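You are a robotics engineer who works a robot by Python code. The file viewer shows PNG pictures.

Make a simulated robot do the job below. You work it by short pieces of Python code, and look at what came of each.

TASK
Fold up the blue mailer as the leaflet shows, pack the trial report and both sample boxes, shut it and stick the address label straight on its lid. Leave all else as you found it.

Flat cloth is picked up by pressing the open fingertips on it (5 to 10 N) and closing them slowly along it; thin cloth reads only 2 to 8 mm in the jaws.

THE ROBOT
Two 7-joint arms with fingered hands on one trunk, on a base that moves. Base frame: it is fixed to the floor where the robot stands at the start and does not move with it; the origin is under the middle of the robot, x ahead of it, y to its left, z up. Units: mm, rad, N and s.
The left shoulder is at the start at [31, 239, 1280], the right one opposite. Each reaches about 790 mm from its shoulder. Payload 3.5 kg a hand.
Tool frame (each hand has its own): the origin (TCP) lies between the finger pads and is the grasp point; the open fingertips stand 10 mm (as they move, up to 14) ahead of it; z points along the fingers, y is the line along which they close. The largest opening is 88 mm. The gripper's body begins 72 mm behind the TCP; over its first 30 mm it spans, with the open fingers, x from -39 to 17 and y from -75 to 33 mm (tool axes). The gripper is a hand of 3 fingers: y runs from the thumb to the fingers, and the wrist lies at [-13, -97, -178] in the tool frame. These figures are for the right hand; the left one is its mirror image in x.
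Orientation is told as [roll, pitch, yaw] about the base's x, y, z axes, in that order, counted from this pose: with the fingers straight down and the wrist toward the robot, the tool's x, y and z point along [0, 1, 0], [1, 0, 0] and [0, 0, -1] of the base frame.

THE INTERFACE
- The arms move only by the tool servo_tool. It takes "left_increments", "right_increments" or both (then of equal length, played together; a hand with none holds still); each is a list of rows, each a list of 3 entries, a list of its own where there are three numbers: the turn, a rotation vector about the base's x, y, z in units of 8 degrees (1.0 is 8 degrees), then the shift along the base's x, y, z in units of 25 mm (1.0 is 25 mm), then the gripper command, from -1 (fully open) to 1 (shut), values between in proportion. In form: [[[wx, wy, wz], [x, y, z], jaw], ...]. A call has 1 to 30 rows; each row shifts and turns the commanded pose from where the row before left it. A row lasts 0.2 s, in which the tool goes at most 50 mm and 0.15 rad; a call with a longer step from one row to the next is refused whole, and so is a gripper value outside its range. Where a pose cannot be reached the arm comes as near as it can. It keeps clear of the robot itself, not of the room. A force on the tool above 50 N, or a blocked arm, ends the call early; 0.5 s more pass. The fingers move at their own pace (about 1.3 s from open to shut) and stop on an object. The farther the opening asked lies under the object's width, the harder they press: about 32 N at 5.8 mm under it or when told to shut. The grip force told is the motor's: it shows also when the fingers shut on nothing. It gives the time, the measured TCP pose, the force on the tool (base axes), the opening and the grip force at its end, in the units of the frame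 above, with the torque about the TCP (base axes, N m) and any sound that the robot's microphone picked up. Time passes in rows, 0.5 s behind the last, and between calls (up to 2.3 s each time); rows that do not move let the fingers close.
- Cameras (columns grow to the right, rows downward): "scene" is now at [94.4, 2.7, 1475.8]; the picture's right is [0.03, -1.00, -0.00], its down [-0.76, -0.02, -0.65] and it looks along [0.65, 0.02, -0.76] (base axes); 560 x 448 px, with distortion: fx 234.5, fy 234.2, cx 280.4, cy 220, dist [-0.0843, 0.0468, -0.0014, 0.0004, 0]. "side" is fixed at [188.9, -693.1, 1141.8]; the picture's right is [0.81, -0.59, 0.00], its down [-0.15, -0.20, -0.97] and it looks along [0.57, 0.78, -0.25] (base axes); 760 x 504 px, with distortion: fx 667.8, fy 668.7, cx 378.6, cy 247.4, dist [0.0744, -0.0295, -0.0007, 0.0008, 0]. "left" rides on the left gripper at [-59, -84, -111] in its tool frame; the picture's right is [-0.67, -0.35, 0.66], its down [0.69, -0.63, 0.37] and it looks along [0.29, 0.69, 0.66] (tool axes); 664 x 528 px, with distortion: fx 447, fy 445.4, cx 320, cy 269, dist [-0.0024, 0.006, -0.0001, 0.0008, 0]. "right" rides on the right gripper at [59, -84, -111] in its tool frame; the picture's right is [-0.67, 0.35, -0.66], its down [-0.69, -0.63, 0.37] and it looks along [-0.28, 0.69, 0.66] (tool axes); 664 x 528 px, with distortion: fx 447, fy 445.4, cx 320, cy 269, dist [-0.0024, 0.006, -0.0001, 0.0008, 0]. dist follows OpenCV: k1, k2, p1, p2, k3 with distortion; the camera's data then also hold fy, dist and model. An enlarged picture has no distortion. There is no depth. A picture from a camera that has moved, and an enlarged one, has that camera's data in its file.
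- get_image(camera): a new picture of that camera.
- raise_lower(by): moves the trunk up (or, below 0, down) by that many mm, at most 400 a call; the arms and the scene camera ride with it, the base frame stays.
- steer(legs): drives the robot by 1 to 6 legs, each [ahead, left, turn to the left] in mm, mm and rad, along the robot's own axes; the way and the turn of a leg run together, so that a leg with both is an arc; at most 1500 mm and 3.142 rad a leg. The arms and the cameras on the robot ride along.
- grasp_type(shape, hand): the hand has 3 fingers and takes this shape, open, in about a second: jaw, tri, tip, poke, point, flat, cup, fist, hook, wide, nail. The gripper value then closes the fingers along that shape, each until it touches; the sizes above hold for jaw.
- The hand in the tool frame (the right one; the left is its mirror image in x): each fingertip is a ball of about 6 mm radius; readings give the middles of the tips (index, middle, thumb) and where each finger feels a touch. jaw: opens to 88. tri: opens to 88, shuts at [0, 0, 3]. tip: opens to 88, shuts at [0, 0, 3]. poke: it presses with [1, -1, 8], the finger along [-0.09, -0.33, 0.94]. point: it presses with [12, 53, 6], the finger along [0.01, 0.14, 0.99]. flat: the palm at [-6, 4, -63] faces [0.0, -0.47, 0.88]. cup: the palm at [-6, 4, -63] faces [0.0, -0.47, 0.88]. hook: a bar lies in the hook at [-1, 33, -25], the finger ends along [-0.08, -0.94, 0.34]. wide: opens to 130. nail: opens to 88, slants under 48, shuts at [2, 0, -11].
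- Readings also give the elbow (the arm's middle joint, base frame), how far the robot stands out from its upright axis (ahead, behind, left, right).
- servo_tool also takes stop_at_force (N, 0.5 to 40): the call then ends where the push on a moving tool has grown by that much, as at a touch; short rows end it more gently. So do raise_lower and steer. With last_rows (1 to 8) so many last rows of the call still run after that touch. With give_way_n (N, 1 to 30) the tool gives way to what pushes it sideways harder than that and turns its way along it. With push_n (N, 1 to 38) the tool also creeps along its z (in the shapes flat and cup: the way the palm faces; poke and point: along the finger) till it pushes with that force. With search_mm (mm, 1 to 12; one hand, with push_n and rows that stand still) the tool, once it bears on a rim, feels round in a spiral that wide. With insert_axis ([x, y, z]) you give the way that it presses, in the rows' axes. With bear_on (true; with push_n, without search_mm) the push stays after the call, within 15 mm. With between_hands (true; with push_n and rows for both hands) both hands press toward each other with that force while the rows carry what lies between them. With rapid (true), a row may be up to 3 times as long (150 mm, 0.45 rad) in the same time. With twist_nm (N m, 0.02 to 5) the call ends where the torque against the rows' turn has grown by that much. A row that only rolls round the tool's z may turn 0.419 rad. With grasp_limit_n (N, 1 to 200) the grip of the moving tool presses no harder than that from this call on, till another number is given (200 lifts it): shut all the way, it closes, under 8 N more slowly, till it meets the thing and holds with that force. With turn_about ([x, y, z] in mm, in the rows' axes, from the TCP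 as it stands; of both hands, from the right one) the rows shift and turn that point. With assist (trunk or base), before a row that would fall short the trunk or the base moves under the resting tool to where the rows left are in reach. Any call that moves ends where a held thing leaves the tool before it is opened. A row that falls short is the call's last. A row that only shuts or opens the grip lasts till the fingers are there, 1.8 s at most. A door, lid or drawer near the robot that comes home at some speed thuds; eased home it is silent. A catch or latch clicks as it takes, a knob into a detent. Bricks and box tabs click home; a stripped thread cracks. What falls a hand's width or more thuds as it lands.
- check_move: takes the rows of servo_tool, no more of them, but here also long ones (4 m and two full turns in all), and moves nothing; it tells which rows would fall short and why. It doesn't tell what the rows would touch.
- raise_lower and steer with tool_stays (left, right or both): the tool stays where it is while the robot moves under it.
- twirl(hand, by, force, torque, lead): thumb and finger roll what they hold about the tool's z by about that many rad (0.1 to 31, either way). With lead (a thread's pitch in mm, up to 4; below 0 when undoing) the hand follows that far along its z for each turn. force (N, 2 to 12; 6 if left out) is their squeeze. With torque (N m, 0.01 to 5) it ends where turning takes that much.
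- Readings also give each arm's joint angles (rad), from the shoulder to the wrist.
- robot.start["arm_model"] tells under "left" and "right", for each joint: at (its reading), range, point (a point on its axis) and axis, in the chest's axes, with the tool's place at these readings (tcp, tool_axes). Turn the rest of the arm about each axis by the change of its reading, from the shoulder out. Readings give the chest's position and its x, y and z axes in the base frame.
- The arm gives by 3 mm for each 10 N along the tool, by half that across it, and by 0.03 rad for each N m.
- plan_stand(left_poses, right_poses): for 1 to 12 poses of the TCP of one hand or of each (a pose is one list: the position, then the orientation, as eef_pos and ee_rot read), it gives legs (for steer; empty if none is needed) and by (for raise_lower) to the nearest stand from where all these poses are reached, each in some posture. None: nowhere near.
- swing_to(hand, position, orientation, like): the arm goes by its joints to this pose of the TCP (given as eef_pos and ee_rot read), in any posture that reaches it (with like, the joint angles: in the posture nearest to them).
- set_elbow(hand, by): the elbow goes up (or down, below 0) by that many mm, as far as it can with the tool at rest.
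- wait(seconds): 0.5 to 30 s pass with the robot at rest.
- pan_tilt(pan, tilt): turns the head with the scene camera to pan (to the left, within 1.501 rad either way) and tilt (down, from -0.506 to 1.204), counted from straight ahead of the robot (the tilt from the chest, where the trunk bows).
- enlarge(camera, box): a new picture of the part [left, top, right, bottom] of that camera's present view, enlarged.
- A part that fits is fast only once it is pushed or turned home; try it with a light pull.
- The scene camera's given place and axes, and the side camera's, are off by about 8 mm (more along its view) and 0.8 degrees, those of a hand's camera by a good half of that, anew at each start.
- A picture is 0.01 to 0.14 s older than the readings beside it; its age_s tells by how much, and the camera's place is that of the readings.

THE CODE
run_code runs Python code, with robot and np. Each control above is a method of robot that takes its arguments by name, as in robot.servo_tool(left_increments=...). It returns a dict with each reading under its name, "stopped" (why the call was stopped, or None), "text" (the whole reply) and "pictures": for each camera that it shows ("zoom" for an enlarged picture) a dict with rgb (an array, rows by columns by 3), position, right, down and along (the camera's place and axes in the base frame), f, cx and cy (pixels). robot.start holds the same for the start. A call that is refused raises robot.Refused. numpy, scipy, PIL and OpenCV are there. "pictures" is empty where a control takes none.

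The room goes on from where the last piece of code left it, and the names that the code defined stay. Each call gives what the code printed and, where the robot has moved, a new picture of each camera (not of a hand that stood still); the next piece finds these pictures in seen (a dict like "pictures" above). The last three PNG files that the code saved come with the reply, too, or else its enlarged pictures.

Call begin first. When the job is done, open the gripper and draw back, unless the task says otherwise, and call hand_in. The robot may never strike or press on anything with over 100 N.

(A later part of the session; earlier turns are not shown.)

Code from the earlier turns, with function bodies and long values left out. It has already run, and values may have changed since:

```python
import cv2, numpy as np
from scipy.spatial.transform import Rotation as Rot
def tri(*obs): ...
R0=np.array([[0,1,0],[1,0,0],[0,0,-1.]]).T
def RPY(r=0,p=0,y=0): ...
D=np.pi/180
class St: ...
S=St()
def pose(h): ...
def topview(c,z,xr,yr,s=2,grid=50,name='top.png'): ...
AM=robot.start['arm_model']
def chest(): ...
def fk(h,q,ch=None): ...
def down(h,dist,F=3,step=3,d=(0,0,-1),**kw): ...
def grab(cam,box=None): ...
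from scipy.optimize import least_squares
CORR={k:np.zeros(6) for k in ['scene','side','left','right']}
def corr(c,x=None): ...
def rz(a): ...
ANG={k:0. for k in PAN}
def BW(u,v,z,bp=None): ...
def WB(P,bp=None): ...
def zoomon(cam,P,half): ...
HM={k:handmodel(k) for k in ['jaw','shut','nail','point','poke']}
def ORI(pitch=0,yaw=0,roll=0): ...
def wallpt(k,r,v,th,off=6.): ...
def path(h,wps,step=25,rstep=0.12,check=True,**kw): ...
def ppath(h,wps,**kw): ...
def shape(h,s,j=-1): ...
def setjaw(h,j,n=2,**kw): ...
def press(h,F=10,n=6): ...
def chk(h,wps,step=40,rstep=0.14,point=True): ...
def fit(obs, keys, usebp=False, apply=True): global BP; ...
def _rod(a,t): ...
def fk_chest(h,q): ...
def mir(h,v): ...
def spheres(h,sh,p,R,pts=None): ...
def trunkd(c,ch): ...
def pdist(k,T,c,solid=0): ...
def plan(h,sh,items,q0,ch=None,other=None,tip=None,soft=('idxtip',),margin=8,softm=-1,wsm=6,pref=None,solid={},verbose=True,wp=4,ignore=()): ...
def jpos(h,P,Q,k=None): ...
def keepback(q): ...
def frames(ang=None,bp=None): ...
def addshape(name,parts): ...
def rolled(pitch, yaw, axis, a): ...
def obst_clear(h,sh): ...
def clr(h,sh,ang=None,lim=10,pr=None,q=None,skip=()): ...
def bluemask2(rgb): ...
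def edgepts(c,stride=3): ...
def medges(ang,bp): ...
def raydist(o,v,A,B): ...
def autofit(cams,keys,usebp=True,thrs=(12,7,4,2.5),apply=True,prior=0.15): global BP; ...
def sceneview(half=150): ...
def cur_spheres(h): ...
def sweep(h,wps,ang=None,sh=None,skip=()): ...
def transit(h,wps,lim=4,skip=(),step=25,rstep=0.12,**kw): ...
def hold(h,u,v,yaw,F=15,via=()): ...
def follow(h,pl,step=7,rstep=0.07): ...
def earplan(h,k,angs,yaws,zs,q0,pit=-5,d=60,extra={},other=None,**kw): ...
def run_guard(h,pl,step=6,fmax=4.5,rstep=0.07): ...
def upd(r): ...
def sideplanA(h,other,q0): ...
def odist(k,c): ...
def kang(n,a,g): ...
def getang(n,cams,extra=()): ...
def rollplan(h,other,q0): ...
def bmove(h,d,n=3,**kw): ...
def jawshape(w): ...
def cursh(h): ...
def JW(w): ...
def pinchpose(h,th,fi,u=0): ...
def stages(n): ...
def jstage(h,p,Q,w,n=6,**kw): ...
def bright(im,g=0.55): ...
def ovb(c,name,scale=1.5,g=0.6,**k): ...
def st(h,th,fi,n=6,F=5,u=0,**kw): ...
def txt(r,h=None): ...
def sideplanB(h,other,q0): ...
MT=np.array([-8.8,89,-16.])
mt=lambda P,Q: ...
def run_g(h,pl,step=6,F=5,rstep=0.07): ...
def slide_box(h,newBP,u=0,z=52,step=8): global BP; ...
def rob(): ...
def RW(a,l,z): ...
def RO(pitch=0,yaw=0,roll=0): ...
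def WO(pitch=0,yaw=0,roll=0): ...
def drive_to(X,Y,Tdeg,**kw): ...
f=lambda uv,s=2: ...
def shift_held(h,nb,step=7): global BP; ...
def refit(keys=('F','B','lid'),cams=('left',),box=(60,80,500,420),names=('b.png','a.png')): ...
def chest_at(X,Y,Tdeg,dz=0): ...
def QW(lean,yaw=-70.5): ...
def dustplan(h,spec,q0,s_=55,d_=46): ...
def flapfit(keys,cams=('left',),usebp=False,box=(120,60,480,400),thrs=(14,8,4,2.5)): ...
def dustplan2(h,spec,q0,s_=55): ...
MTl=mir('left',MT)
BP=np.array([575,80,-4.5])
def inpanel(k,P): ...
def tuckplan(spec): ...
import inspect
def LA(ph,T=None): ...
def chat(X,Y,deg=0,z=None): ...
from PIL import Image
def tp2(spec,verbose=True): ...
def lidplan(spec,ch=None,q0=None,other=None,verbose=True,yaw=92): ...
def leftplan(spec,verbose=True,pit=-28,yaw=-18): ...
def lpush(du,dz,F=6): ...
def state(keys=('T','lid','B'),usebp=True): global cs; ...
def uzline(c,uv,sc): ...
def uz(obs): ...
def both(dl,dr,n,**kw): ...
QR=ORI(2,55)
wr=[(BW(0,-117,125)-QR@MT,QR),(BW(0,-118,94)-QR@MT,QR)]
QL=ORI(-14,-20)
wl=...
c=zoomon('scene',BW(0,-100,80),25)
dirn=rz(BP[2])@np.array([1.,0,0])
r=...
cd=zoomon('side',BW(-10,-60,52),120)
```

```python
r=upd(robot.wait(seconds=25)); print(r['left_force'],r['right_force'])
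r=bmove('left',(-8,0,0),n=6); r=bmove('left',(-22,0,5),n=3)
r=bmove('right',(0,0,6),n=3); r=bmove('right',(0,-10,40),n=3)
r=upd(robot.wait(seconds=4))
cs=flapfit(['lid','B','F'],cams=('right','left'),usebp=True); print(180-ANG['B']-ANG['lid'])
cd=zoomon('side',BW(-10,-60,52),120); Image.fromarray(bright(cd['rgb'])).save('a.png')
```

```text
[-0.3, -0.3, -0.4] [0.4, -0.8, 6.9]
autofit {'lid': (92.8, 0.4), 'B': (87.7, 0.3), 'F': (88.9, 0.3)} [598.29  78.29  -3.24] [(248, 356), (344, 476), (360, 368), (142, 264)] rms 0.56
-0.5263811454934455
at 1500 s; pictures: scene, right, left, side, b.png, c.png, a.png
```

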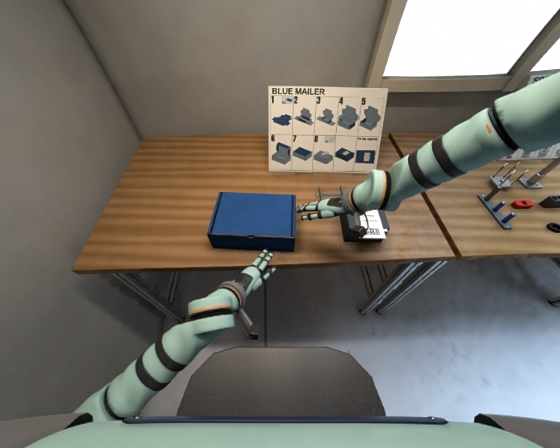

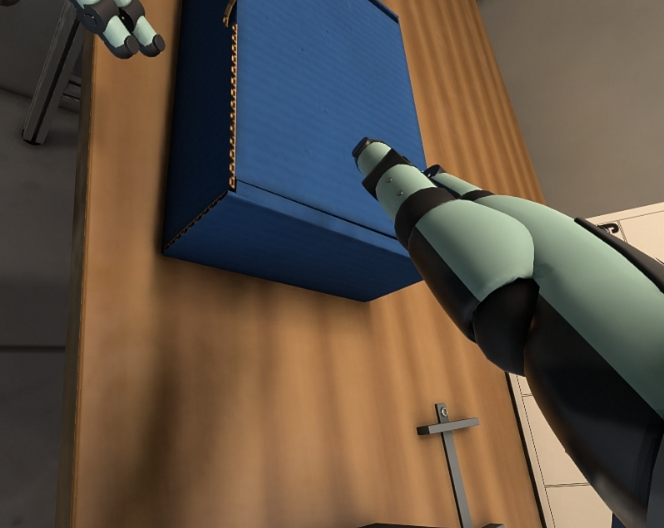

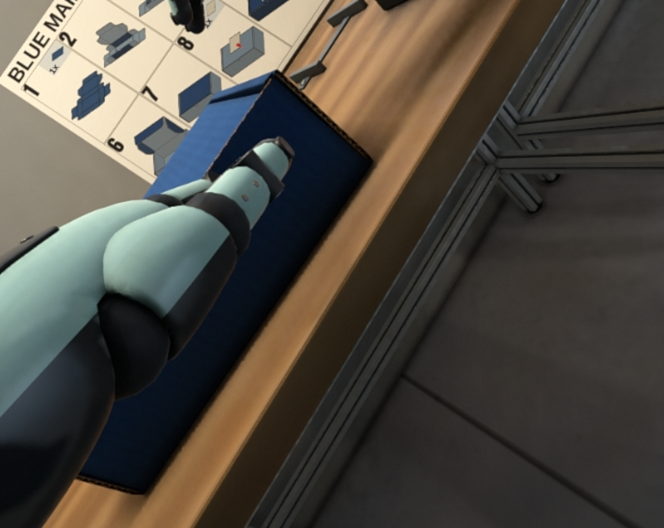

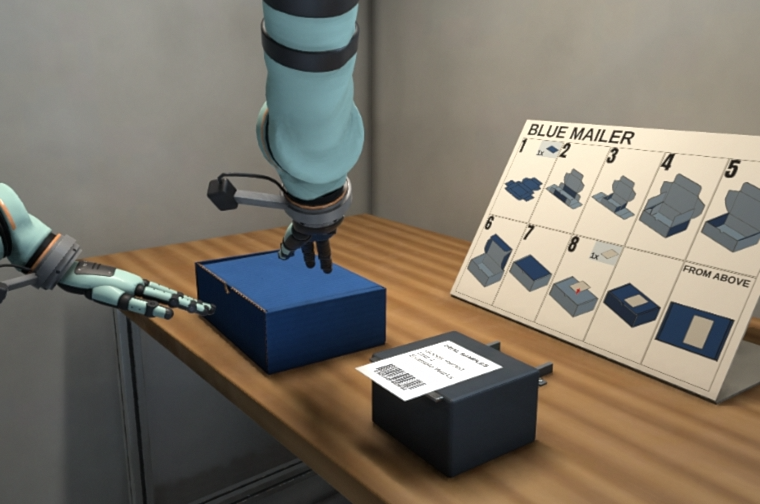

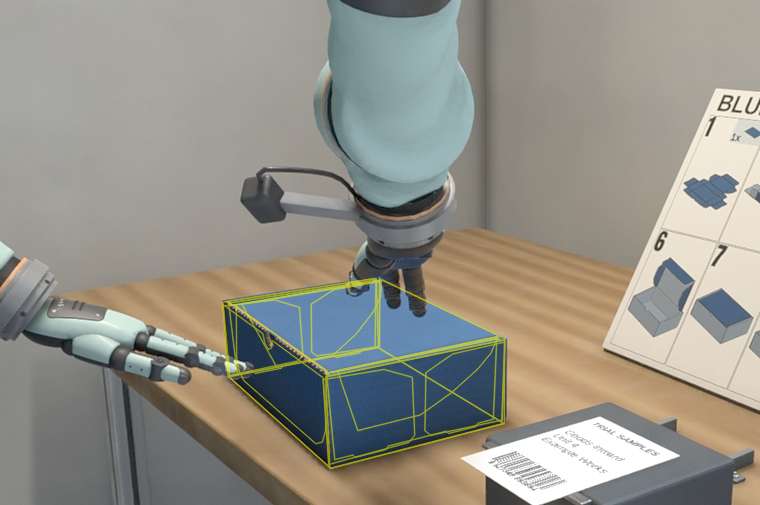

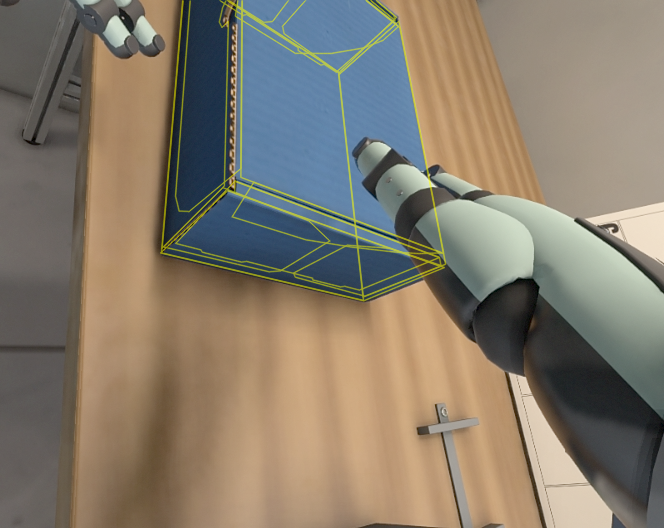

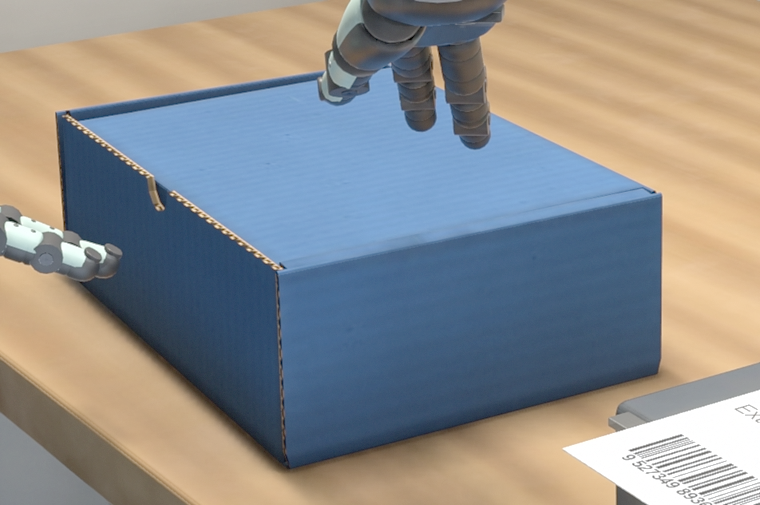

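```python
import cv2
H=cv2.getPerspectiveTransform(np.float32([(883,446),(1094,516),(1035,677),(826,595)]),np.float32([(80,121),(80,-121),(-80,-121),(-80,121)]))
print(cv2.perspectiveTransform(np.float32([[(959,498),(1026,521),(985,631),(921,605)]]),H))
p,R=pose('left'); Q=ORI(-20,-25); transit('left',[(p+[-10,10,70],R),(np.array([470,230,1020.]),Q)])
p,R=pose('right'); transit('right',[(p+[0,0,60],R)])
Qv=WO(-35,0) if False else None
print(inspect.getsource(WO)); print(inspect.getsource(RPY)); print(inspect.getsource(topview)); print(CORR)
print(HM.keys()); 
for k in HM:
    if k in('shut','jaw'):
        n,c,r=HM[k]; print(k); print([(a,tuple(np.round(b).astype(int)),round(float(d))) for a,b,d in zip(n,c,r)])
c=zoomon('side',np.array([565,-252,870.]),85); Image.fromarray(bright(c['rgb'],0.8)).resize((1140,756)).save('a.png')
```

```text
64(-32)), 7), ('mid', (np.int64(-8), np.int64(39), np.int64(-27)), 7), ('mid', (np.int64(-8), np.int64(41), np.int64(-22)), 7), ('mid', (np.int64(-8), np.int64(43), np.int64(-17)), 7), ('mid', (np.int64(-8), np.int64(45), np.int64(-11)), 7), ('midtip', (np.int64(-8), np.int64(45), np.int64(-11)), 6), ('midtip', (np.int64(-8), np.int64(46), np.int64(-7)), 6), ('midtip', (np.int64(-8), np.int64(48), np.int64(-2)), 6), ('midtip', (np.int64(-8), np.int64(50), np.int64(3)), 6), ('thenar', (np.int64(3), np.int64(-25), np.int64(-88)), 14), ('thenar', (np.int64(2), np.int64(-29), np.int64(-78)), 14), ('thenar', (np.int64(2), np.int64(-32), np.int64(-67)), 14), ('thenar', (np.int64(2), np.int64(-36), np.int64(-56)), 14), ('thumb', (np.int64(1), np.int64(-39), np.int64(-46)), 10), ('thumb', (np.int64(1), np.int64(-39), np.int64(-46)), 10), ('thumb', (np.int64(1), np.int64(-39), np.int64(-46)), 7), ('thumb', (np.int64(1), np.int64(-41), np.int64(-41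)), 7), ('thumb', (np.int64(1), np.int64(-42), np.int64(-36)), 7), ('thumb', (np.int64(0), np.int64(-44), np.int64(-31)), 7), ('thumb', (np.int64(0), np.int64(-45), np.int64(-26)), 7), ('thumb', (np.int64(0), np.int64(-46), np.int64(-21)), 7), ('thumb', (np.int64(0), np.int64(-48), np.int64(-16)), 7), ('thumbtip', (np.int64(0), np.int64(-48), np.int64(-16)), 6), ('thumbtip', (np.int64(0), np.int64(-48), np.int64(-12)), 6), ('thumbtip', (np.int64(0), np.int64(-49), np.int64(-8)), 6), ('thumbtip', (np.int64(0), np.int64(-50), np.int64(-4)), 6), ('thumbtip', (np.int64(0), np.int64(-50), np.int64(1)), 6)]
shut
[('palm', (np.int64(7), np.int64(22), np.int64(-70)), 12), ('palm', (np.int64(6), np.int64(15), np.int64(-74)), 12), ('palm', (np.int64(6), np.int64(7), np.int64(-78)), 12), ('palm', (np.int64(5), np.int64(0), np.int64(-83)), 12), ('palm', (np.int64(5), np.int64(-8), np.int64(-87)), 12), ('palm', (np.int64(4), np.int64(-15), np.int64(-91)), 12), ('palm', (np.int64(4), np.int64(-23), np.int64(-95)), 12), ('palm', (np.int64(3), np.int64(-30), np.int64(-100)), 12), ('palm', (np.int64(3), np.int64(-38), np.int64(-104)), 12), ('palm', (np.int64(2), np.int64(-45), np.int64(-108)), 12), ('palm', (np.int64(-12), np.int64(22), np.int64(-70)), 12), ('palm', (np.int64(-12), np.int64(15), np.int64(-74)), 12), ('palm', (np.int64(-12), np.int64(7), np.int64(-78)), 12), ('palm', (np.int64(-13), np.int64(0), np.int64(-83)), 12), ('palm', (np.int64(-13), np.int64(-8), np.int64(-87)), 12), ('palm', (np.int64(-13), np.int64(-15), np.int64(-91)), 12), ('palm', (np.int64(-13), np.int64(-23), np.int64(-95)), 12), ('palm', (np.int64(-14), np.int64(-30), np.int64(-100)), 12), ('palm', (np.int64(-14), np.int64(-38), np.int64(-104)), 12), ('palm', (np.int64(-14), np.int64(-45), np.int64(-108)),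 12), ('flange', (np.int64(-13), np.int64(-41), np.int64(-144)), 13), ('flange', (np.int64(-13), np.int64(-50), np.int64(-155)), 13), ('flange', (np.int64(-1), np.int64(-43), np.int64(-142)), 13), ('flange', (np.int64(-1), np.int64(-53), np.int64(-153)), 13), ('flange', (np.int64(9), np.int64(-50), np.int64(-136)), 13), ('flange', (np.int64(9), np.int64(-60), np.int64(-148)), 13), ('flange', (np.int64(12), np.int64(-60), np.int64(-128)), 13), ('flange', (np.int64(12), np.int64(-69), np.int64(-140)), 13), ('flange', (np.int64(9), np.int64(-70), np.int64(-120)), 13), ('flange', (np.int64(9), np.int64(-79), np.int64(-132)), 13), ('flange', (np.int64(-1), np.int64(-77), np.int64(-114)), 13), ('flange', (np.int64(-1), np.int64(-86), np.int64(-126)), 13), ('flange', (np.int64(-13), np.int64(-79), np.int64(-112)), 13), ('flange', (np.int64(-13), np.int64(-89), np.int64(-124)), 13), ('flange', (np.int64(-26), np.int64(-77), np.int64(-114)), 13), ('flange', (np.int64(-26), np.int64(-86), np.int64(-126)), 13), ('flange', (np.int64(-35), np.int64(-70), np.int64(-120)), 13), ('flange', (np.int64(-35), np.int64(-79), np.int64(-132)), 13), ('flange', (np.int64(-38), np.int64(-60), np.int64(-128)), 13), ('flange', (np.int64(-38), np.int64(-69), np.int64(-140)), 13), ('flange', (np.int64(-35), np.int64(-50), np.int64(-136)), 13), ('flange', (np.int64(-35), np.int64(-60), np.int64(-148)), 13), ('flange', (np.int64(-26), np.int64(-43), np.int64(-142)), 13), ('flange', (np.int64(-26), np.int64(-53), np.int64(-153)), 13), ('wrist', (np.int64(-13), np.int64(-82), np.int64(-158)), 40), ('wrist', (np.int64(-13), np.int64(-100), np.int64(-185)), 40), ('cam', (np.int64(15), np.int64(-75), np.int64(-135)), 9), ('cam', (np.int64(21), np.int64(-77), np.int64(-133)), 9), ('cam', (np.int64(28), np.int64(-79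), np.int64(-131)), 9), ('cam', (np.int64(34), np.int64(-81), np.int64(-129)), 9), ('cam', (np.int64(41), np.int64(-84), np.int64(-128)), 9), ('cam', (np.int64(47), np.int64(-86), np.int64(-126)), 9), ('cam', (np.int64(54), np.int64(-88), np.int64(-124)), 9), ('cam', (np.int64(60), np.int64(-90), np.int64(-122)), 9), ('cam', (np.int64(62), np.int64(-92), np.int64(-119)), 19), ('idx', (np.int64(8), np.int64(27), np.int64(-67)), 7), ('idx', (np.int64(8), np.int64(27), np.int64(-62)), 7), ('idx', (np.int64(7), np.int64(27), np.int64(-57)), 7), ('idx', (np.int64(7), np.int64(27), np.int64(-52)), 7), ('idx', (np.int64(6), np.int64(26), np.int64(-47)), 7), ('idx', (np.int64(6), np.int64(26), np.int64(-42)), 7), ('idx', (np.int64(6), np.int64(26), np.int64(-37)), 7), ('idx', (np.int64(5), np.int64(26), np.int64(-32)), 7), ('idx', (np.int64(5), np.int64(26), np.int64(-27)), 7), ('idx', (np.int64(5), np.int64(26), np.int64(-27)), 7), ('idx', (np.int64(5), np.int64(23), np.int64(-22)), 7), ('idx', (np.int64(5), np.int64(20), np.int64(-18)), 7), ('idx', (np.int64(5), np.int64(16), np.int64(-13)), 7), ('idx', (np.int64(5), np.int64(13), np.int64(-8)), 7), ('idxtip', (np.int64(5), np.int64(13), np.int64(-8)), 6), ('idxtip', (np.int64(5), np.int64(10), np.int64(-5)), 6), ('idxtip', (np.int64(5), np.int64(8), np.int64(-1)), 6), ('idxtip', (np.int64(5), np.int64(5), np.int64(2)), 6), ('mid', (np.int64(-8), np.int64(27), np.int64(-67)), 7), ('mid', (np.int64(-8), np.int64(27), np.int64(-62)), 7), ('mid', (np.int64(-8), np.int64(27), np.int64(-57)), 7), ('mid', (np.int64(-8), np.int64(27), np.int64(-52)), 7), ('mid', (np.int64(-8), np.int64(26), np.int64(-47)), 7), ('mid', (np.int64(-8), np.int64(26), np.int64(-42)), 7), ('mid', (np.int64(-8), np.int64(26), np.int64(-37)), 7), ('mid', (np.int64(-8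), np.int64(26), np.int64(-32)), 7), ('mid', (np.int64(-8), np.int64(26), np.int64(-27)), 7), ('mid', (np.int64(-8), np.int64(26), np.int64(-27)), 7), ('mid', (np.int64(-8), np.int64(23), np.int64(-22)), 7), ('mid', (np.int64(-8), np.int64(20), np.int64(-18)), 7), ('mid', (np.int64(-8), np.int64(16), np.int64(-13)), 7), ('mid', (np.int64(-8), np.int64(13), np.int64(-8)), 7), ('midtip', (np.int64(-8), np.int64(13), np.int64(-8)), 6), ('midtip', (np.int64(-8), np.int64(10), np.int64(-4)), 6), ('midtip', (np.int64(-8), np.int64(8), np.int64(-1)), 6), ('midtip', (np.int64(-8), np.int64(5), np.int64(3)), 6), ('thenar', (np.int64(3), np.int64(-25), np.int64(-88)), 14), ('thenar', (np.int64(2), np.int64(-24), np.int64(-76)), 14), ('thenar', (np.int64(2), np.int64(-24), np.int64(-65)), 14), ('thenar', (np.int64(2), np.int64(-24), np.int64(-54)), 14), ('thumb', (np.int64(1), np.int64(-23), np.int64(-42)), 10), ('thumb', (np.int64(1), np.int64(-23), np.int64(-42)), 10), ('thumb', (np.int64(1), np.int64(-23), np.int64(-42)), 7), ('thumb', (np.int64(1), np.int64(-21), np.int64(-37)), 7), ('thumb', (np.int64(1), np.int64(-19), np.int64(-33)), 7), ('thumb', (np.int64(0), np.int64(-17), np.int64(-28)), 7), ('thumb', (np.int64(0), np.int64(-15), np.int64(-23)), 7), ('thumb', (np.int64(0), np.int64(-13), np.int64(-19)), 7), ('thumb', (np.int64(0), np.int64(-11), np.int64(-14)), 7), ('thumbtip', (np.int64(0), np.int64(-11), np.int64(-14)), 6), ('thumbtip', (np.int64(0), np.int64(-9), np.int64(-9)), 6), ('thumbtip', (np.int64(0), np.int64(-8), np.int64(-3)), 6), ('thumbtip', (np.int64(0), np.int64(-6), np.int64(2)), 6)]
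at 1505 s; pictures: scene, right, left, side, a.png
```

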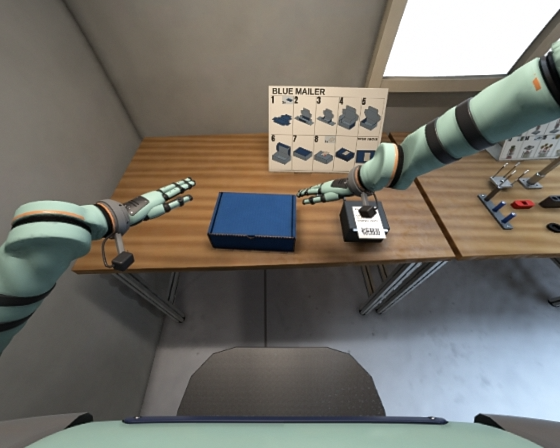

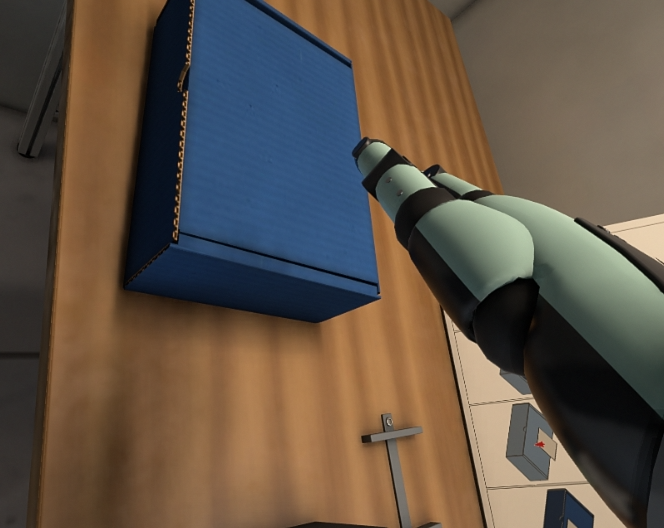

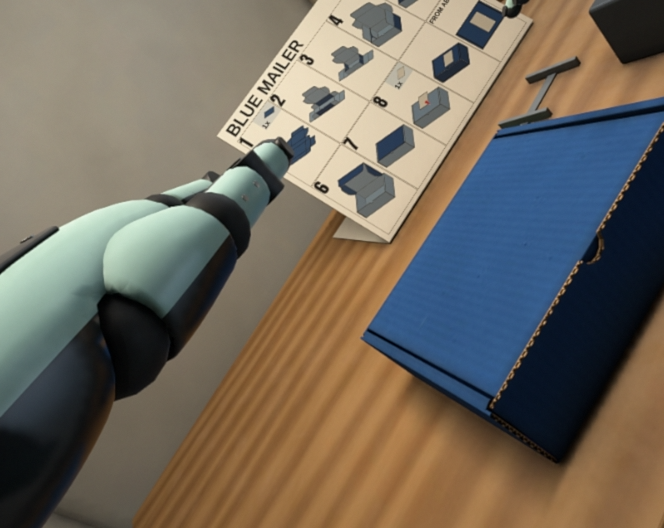

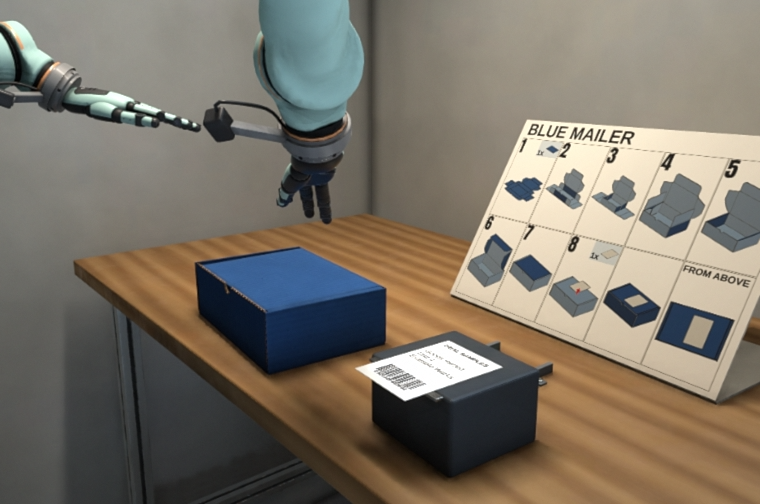

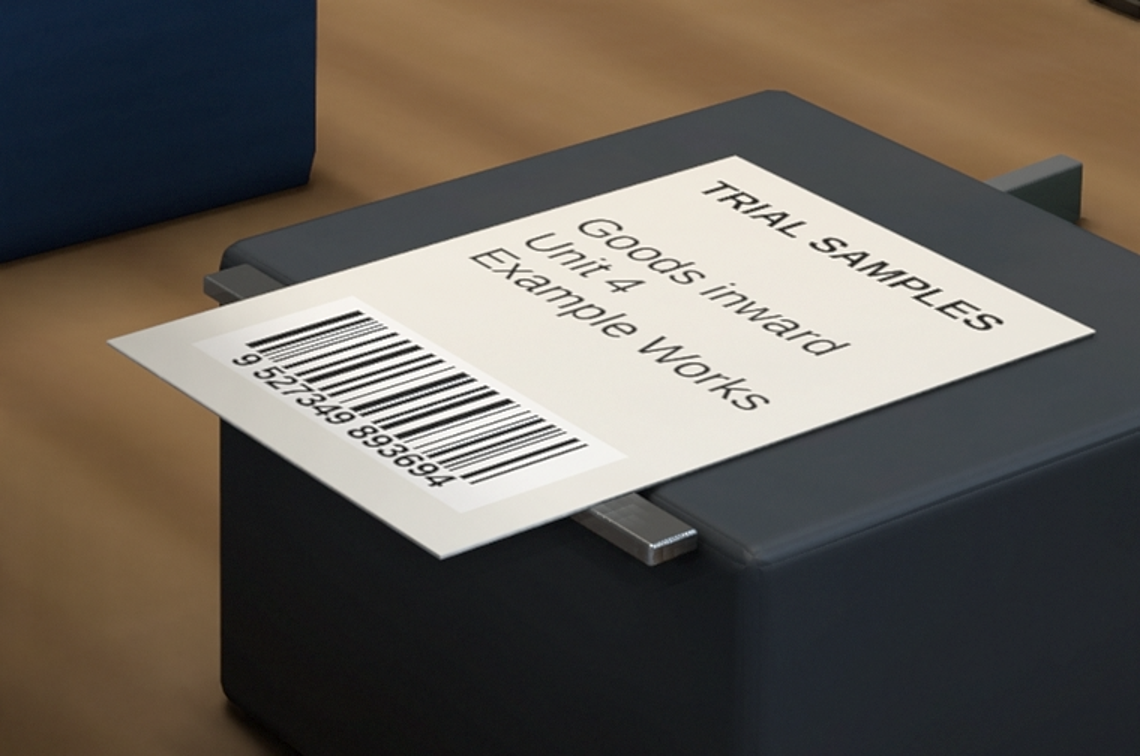

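```python
print(cv2.perspectiveTransform(np.float32([[(959,498),(1026,521),(985,631),(921,605)]]),H))
print(CORR)
cside=c
p,R=pose('right'); Q=WO(-20,30); transit('right',[(np.array([500,-420,1040.]),Q)])
csc=zoomon('scene',np.array([565,-252,876.]),38); Image.fromarray(csc['rgb']).resize((1120,896)).save('b.png')
Image.fromarray(grab('right')['rgb']).save('c.png')
```

```text
[[[ 55.01  19.35]
  [ 54.87 -56.9 ]
  [-56.83 -56.7 ]
  [-55.51  17.06]]]
{'scene': array([-3.5 ,  7.05, -3.83, -9.15, -1.87,  4.9 ]), 'side': array([ 0.3 , -1.63, 13.59,  3.03, -2.37, -0.63]), 'left': array([ 0.98, -3.87,  0.14,  9.69, -2.16, -5.96]), 'right': array([-3.15, -4.38, -5.94,  2.53, -0.73,  2.27])}
min clearance []
at 1509 s; pictures: scene, right, side, b.png, c.png
```

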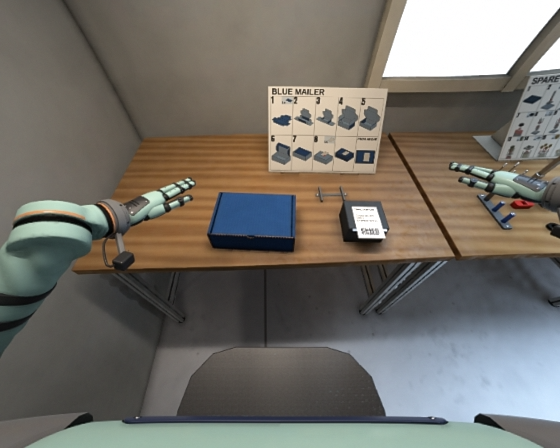

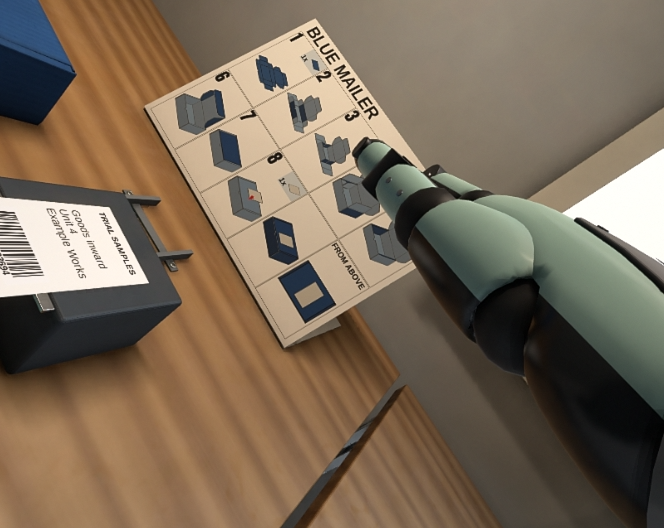

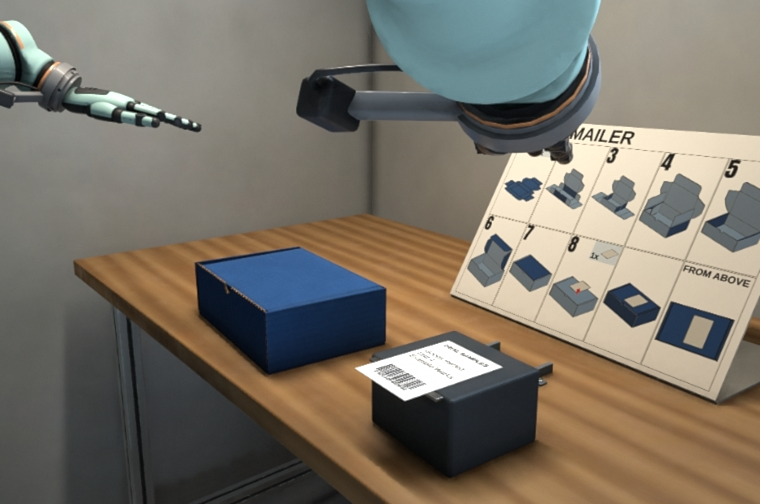

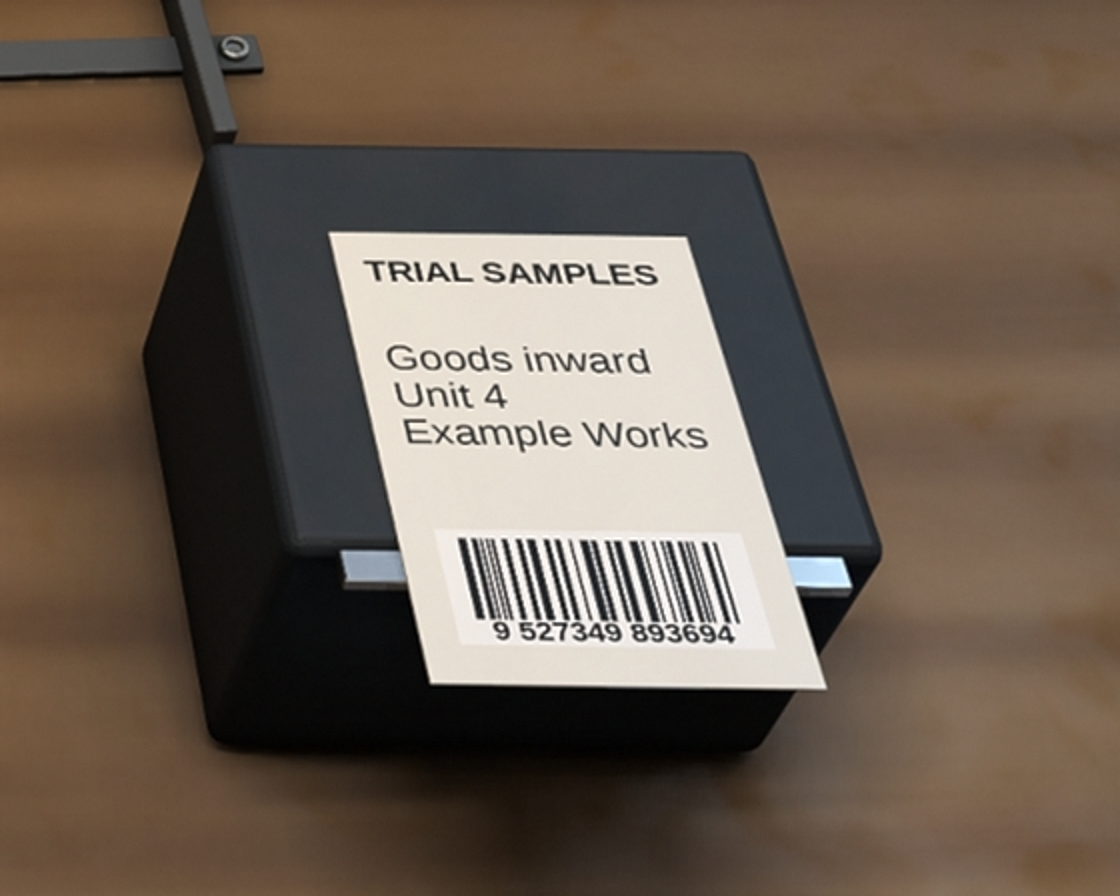

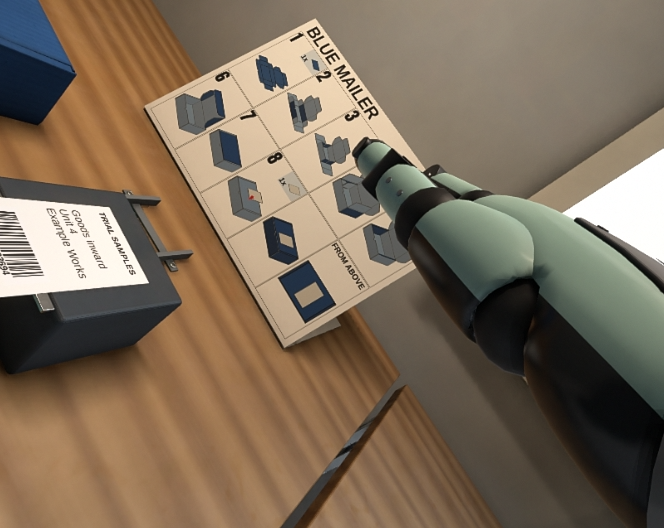

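```python
obs={'NL':((107,342),(430,684)),'FL':((736,155),(329,233)),'FR':((1096,331),(688,238)),'NR':((442,557),(826,688)),'barL':((204,277),(343,582)),'barR':((652,545),(852,588))}
LC={}
for k,(a,b) in obs.items():
    X,e=tri((corr(cside),np.array(a)/1.5),(corr(csc),np.array(b)/2)); LC[k]=X; print(k,np.round(X,1),np.round(e,1))
d=(LC['FL']+LC['FR']-LC['NL']-LC['NR'])/2; print('len',np.linalg.norm(d),'yaw',np.degrees(np.arctan2(d[1],d[0])),'w',np.linalg.norm(LC['NL']-LC['NR']))
def ang_of(R): return Rot.from_matrix(R@R0.T).as_euler('xyz')
for pit in (-90,-75,-60,-45):
    Q=WO(pit,0)
    poses=[list(np.r_[[522,-250,876],ang_of(Q)]),list(np.r_[BW(-45,-19,100),ang_of(ORI(pit,0))])]
    print(pit,robot.plan_stand(right_poses=[[float(x) for x in p] for p in poses])['text'][:300])
```

```text
NL [ 511.9 -214.5  876. ] [1.1 1.1]
FL [ 625.  -216.9  876.4] [0.7 0.7]
FR [ 623.  -292.5  876.7] [0.5 0.5]
NR [ 510.5 -290.   876.2] [0.9 0.9]
barL [ 536.5 -203.   874.8] [1. 1.]
barR [ 534.1 -302.1  875.6] [0.9 0.9]
len 112.78790907037472 yaw -1.2449878788009545 w 75.4876080449589
solution.py:74: UserWarning: Gimbal lock detected. Setting third angle to zero since it is not possible to uniquely determine all angles.
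-90 legs: []
by: -200.0
-75 legs: []
by: -100.0
-60 legs: []
by: -100.0
-45 legs: []
by: 0.0
at 1509 s; pictures: scene, side
```

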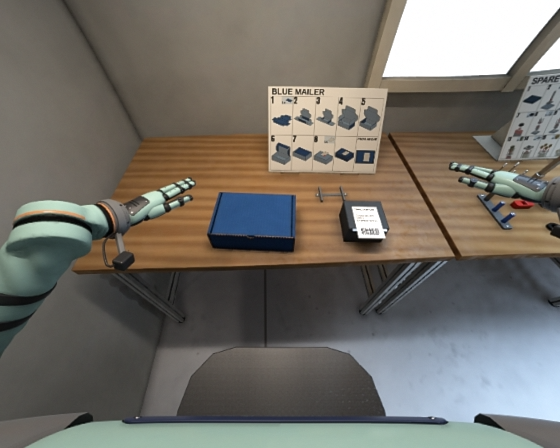

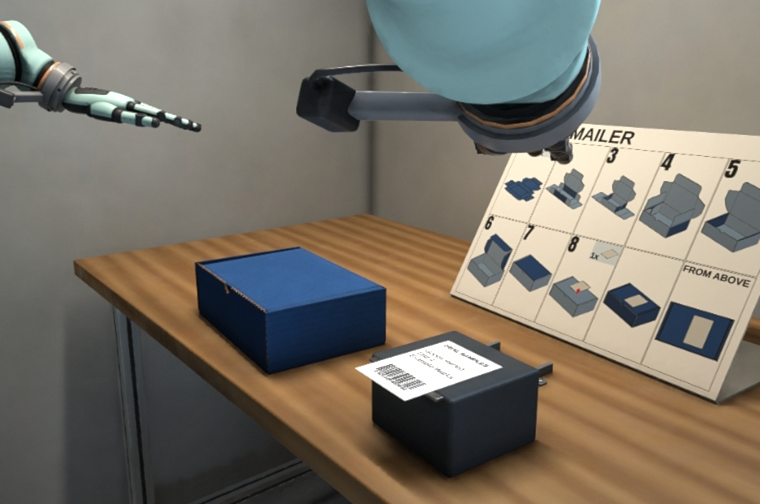

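```python
print(S.last['left_elbow'],S.last['right_elbow'],S.last['left_joint angles'],S.last['right_joint angles'],S.last['chest position'],S.last['chest axes'],S.last.get('trunk travel left (down, up)'))
print(AM['right']['range'])
def ped(c,X,Y,deg):
    q=(c-[X,Y,0])@rz(deg); e=np.maximum(np.abs(q[:,:2])-[130,118],0); return np.hypot(np.maximum(np.linalg.norm(e,axis=1)-40,0),np.maximum(q[:,2]-955,0))
def iks(h,sh,P,Q,ch,base,n=12,seed=0):
    rg=np.array(AM[h]['range']); rs=np.random.RandomState(seed); best=[]
    for i in range(n):
        q0=np.array(S.last[h+'_joint angles']) if i==0 else rs.uniform(rg[:,0]*0.6,rg[:,1]*0.6)
        def f(q):
            p,R,pts,_=fk(h,q,ch); nm,c,r=spheres(h,sh,p,R,pts); d=np.minimum(ped(c,*base)-r,odist('table',c)-r)
            return np.r_[(p-P),Rot.from_matrix(R@Q.T).as_rotvec()*300,np.maximum(25-d,0)*0.3,np.maximum(rg[:,0]+0.3-q,0)*30,np.maximum(q-rg[:,1]+0.3,0)*30]
        s=least_squares(f,np.clip(q0,rg[:,0]+.01,rg[:,1]-.01),bounds=(rg[:,0],rg[:,1]),max_nfev=40); best.append((round(s.cost,1),np.round(s.x,2),np.round(fk(h,s.x,ch)[2][3])))
    best.sort(key=lambda a:a[0]); return best[:2]
for z in (1130,1060):
  for base in ((58,2,0),(0,20,0),(20,0,15)):
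    ch=chat(*base,z=z)
    print(z,base,'pick',iks('right','shut',np.array([522,-252,876.]),WO(-85,10),ch,base,n=4)[:1]); print('      place',iks('right','shut',BW(-45,-19,109),ORI(-72,11),ch,base,n=4)[:1])
```

```text
[138.1, 470.1, 1020.3] [121.5, -521.9, 1312.5] [0.113, 0.855, -0.003, 2.417, 1.208, -1.349, 0.635] [1.831, 1.927, -2.225, 1.902, -0.234, 0.346, 1.604] [50.6, 1.8, 1218.8] [[0.9975, -0.0089, -0.0706], [0.0089, 1.0, 0.0006], [0.0706, -0.0012, 0.9975]] [-294.0, 161.0]
[[-1.15192, 2.96706], [-0.40143, 2.56563], [-2.56563, 2.56563], [0.03491, 2.51327], [-2.86234, 2.86234], [-2.86234, 2.86234], [-3.00197, 3.00197]]
1130 (58, 2, 0) pick [(np.float64(0.0), array([-0.09,  0.42, -0.24,  1.73,  0.28,  0.77, -0.33]), array([  66., -357.,  850.]))]
      place [(np.float64(0.0), array([ 1.1 ,  0.28, -1.64,  1.61, -0.22, -2.03,  2.56]), array([ 361., -244.,  978.]))]
1130 (0, 20, 0) pick [(np.float64(0.0), array([ 0.09,  0.45, -0.24,  1.53,  0.31,  0.79, -0.28]), array([  65., -347.,  855.]))]
      place [(np.float64(0.0), array([ 1.04,  0.31, -1.49,  1.47, -0.44, -1.71,  2.46]), array([ 296., -241.,  969.]))]
1130 (20, 0, 15) pick [(np.float64(0.0), array([-0.26,  0.49, -0.08,  1.77,  0.45,  0.87, -0.48]), array([  76., -379.,  869.]))]
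      place [(np.float64(0.0), array([ 1.02,  0.54, -1.56,  1.72, -0.14, -2.15,  2.62]), array([ 385., -241.,  982.]))]
1060 (58, 2, 0) pick [(np.float64(0.0), array([ 0.15,  0.98, -0.7 ,  1.98, -1.44, -1.14,  2.7 ]), array([ 133., -477.,  876.]))]
      place [(np.float64(0.0), array([ 1.21,  0.35, -1.56,  1.8 , -0.09, -2.07,  2.46]), array([ 380., -254.,  945.]))]
1060 (0, 20, 0) pick [(np.float64(0.0), array([ 0.08,  0.49, -0.17,  1.78,  0.52,  0.54, -0.34]), array([  61., -359.,  791.]))]
      place [(np.float64(0.0), array([ 1.28,  0.4 , -1.58,  1.66, -0.11, -1.89,  2.51]), array([ 331., -247.,  969.]))]
1060 (20, 0, 15) pick [(np.float64(0.0), array([-0.29,  0.47,  0.05,  2.02,  0.6 ,  0.59, -0.47]), array([  66., -377.,  799.]))]
      place [(np.float64(0.0), array([ 1.22,  0.62, -1.6 ,  1.91,  0.14, -2.31,  2.67]), array([ 413., -240.,  973.]))]
at 1509 s; pictures: none, as the robot has not moved
```

```python
def iks2(h,sh,P,Q,ch,base,q0,w6=6):
    rg=np.array(AM[h]['range'])
    def f(q):
        p,R,pts,_=fk(h,q,ch); nm,c,r=spheres(h,sh,p,R,pts); d=np.minimum(np.minimum(ped(c,*base)-r,odist('table',c)-r),odist('wall',c)-r-40)
        return np.r_[(p-P)*3,Rot.from_matrix(R@Q.T).as_rotvec()*900,np.maximum(25-d,0)*0.5,np.maximum(rg[:,0]+0.3-q,0)*30,np.maximum(q-rg[:,1]+0.3,0)*30,(q-q0)*1.5]
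    s=least_squares(f,np.clip(q0,rg[:,0]+.01,rg[:,1]-.01),bounds=(rg[:,0],rg[:,1]),max_nfev=60); return round(s.cost,1),np.round(s.x,2),np.round(fk(h,s.x,ch)[2][3])
for z in (1130,):
  for base in ((0,40,0),(-60,40,0),(-110,40,0),(-60,40,-12)):
    ch=chat(*base,z=z); a=iks2('right','shut',np.array([522,-252,876.]),WO(-85,12),ch,base,np.array([0.09,0.45,-0.24,1.53,0.31,0.79,-0.28]))
    print(z,base,'pick',a); print('      place',iks2('right','shut',BW(-45,-19,109),ORI(-72,13),ch,base,a[1]))
    Q=ORI(5,-50); print('      left',iks2('left','flat',BW(45,-19,84)-Q@MTl,Q,ch,base,np.array(S.last['left_joint angles'])))
upd(robot.pan_tilt(pan=1.5,tilt=0.7)); Image.fromarray(grab('scene')['rgb']).save('a.png')
upd(robot.pan_tilt(pan=-1.5,tilt=0.7)); Image.fromarray(grab('scene')['rgb']).save('b.png')
upd(robot.pan_tilt(pan=0,tilt=0.85))
```

```text
1130 (0, 40, 0) pick (np.float64(0.0), array([ 0.1 ,  0.53, -0.25,  1.5 ,  0.3 ,  0.84, -0.21]), array([  68., -346.,  865.]))
      place (np.float64(4.3), array([ 0.49,  0.13, -0.79,  1.52,  1.38,  0.88, -1.64]), array([ 176., -206.,  861.]))
      left (np.float64(3.2), array([ 0.97,  0.36, -0.39,  1.27,  1.4 , -1.7 ,  0.17]), array([301., 326., 978.]))
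1130 (-60, 40, 0) pick (np.float64(0.2), array([ 0.3 ,  0.51, -0.29,  1.26,  0.28,  0.88, -0.17]), array([  69., -335.,  874.]))
      place (np.float64(3.9), array([ 0.68,  0.13, -0.8 ,  1.27,  1.39,  0.89, -1.46]), array([ 165., -196.,  892.]))
      left (np.float64(5.5), array([ 1.18,  0.27, -0.34,  0.79,  1.35, -1.54, -0.12]), array([ 271.,  283., 1028.]))
1130 (-110, 40, 0) pick (np.float64(0.6), array([ 0.48,  0.48, -0.33,  0.99,  0.23,  0.96, -0.13]), array([  73., -318.,  892.]))
      place (np.float64(3.3), array([ 0.84,  0.08, -0.78,  0.99,  1.32,  0.87, -1.25]), array([ 148., -173.,  922.]))
      left (np.float64(1624.0), array([ 1.47,  0.24, -0.86,  0.2 ,  1.86, -1.21, -0.5 ]), array([ 238.,  235., 1102.]))
1130 (-60, 40, -12) pick (np.float64(0.7), array([ 0.56,  0.36, -0.46,  0.99,  0.17,  0.95, -0.1 ]), array([  72., -315.,  889.]))
      place (np.float64(4.7), array([ 1.01,  0.01, -1.22,  0.98,  1.55,  1.09, -1.28]), array([ 174., -190.,  953.]))
      left (np.float64(3.1), array([ 0.92,  0.57, -0.31,  1.2 ,  1.45, -1.64,  0.11]), array([294., 322., 991.]))
at 1516 s; pictures: scene, side, a.png, b.png
```

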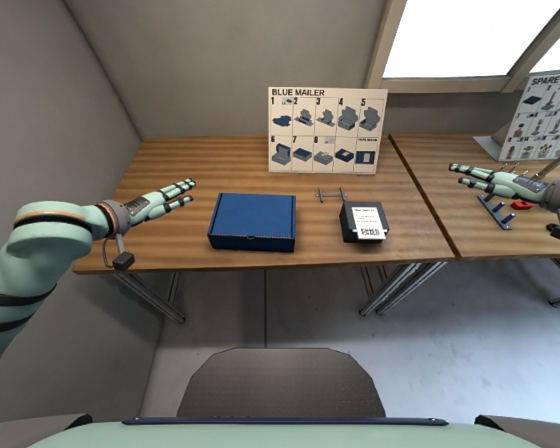

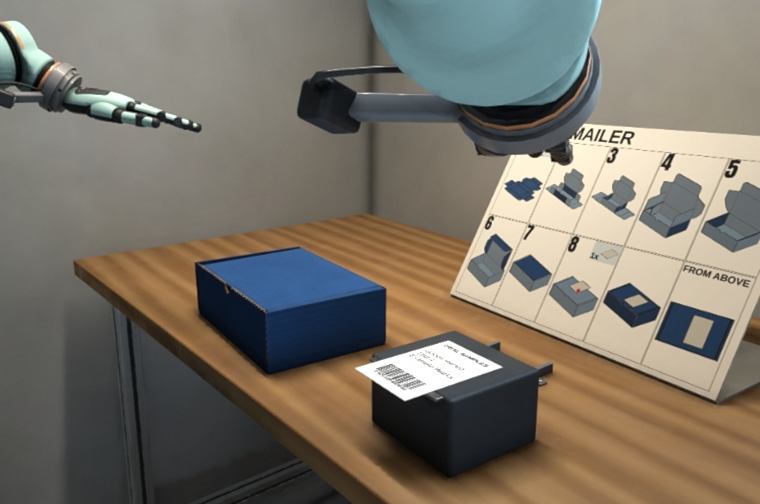

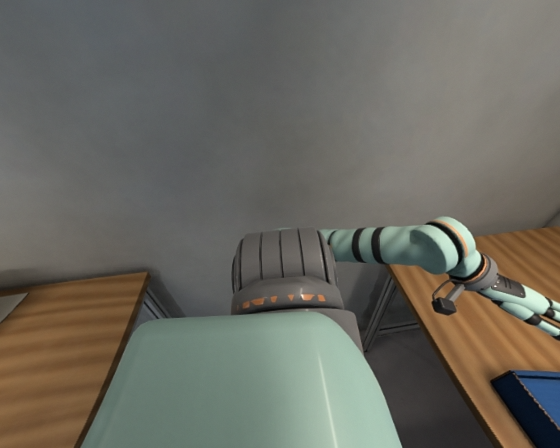

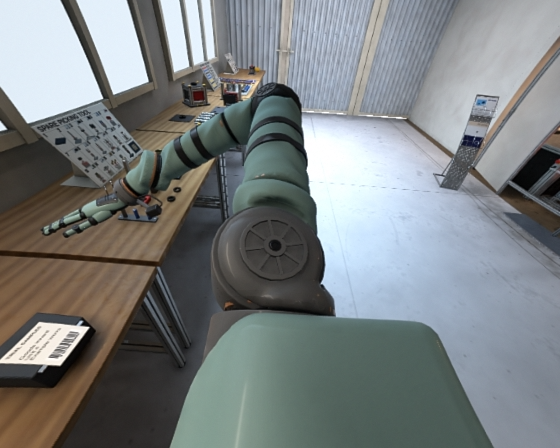

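```python
shape('right','jaw')
drive_to(2,30,0)
p,R=pose('right'); transit('right',[(np.array([400,-380,1140.]),WO(-40,20))])
r=upd(robot.raise_lower(by=-88)); print(r.get('stopped'),S.last['chest position'],S.last['left_elbow'],S.last['left_eef_pos'],S.last['right_eef_pos'])
Qp=WO(-85,11); P0=np.array([400,-330,1020.])
a=iks2('right','jaw',P0,Qp,chest(),(2,30,0),np.array([0.1,0.53,-0.25,1.5,0.3,0.84,-0.21])); print(a)
r=upd(robot.swing_to(hand='right',position=P0.tolist(),orientation=[0,-85*D,11*D],like=a[1].tolist())); print(r.get('stopped'),S.last['right_joint angles'],S.last['right_elbow'],pose('right'))
```

```text
robot [ 3.7  27.6  -0.01] None
min clearance []
None [21.4, 30.3, 1129.3] [89.2, 540.7, 988.0] [412.5, 255.8, 934.5] [401.0, -382.2, 1052.5]
(np.float64(2.1), array([-0.4 ,  0.73,  0.21,  2.25,  0.63,  0.53, -0.13]), array([ -65., -411.,  932.]))
Traceback (most recent call last):
  File "code222", line 7, in <module>
    r=upd(robot.swing_to(hand='right',position=P0.tolist(),orientation=[0,-85*D,11*D],like=a[1].tolist())); print(r.get('stopped'),S.last['right_joint angles'],S.last['right_elbow'],pose('right'))
          ~~~~~~~~~~~~~~^^^^^^^^^^^^^^^^^^^^^^^^^^^^^^^^^^^^^^^^^^^^^^^^^^^^^^^^^^^^^^^^^^^^^^^^^^^^^^^^^
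Refused: it found no way there; nothing moved
at 1522 s; pictures: scene, right, left, side
```

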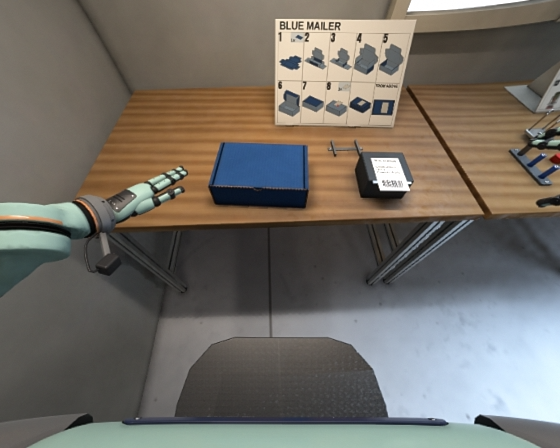

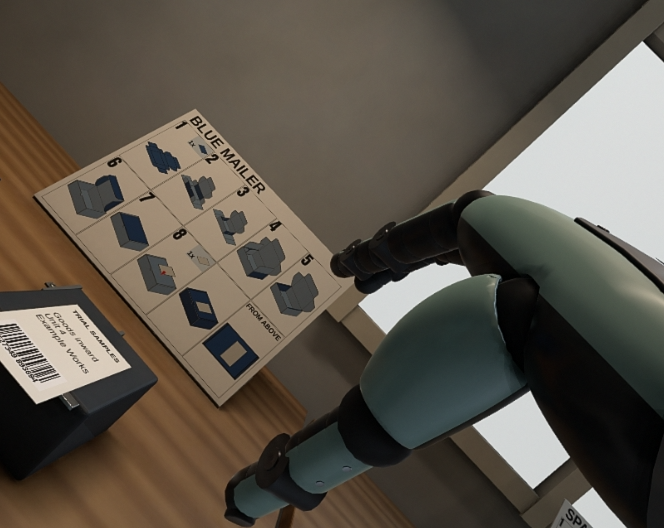

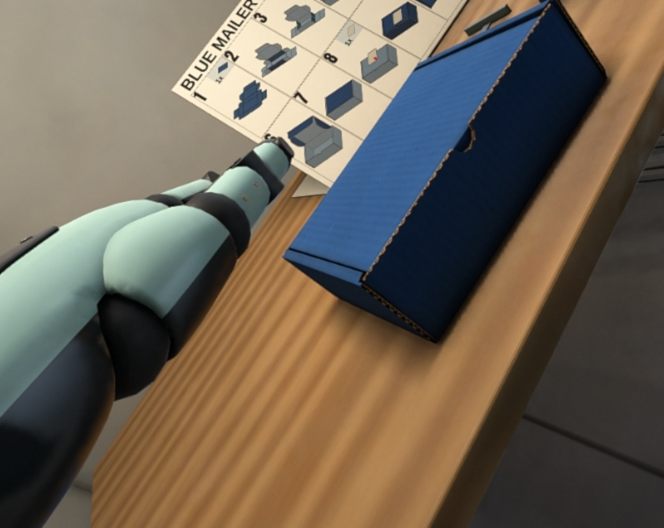

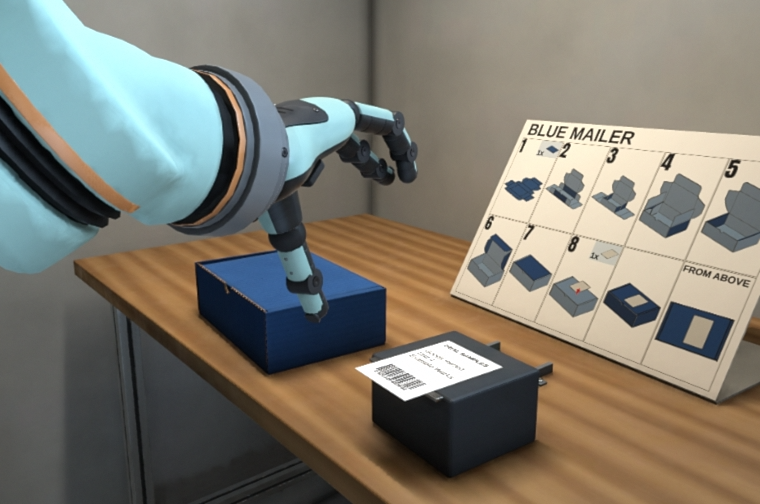

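```python
print(S.last['right_joint angles'],S.last['right_elbow'],S.last['left_joint angles'],S.last['left_elbow'],S.last['chest axes'])
p,R=pose('left'); transit('left',[(np.array([450,225,985.]),ORI(-15,-25))]); print(S.last['left_joint angles'],S.last['left_elbow'])
r=upd(robot.set_elbow(hand='right',by=-150)); print(S.last['right_joint angles'],S.last['right_elbow'],r.get('stopped'))
```

```text
[1.616, 2.414, -1.838, 2.292, 0.586, 0.288, 0.885] [-41.5, -465.2, 1226.3] [0.091, 1.117, 0.002, 2.513, 1.121, -1.136, 0.792] [89.2, 540.7, 988.0] [[0.9866, -0.0106, -0.163], [0.0107, 0.9999, 0.0001], [0.163, -0.0018, 0.9866]]
min clearance [('wall', (67, 'upper', 0, 0.17))]
[0.565, 1.196, -0.223, 2.423, 1.346, -1.4, 1.035] [187.7, 533.5, 1031.7]
  !! right hand out of reach, approached as far as the arm can: row 1
[2.197, 2.559, -2.157, 2.278, -0.956, 0.347, 2.265] [-57.9, -471.3, 1136.3] None
at 1527 s; pictures: scene, left, side
```

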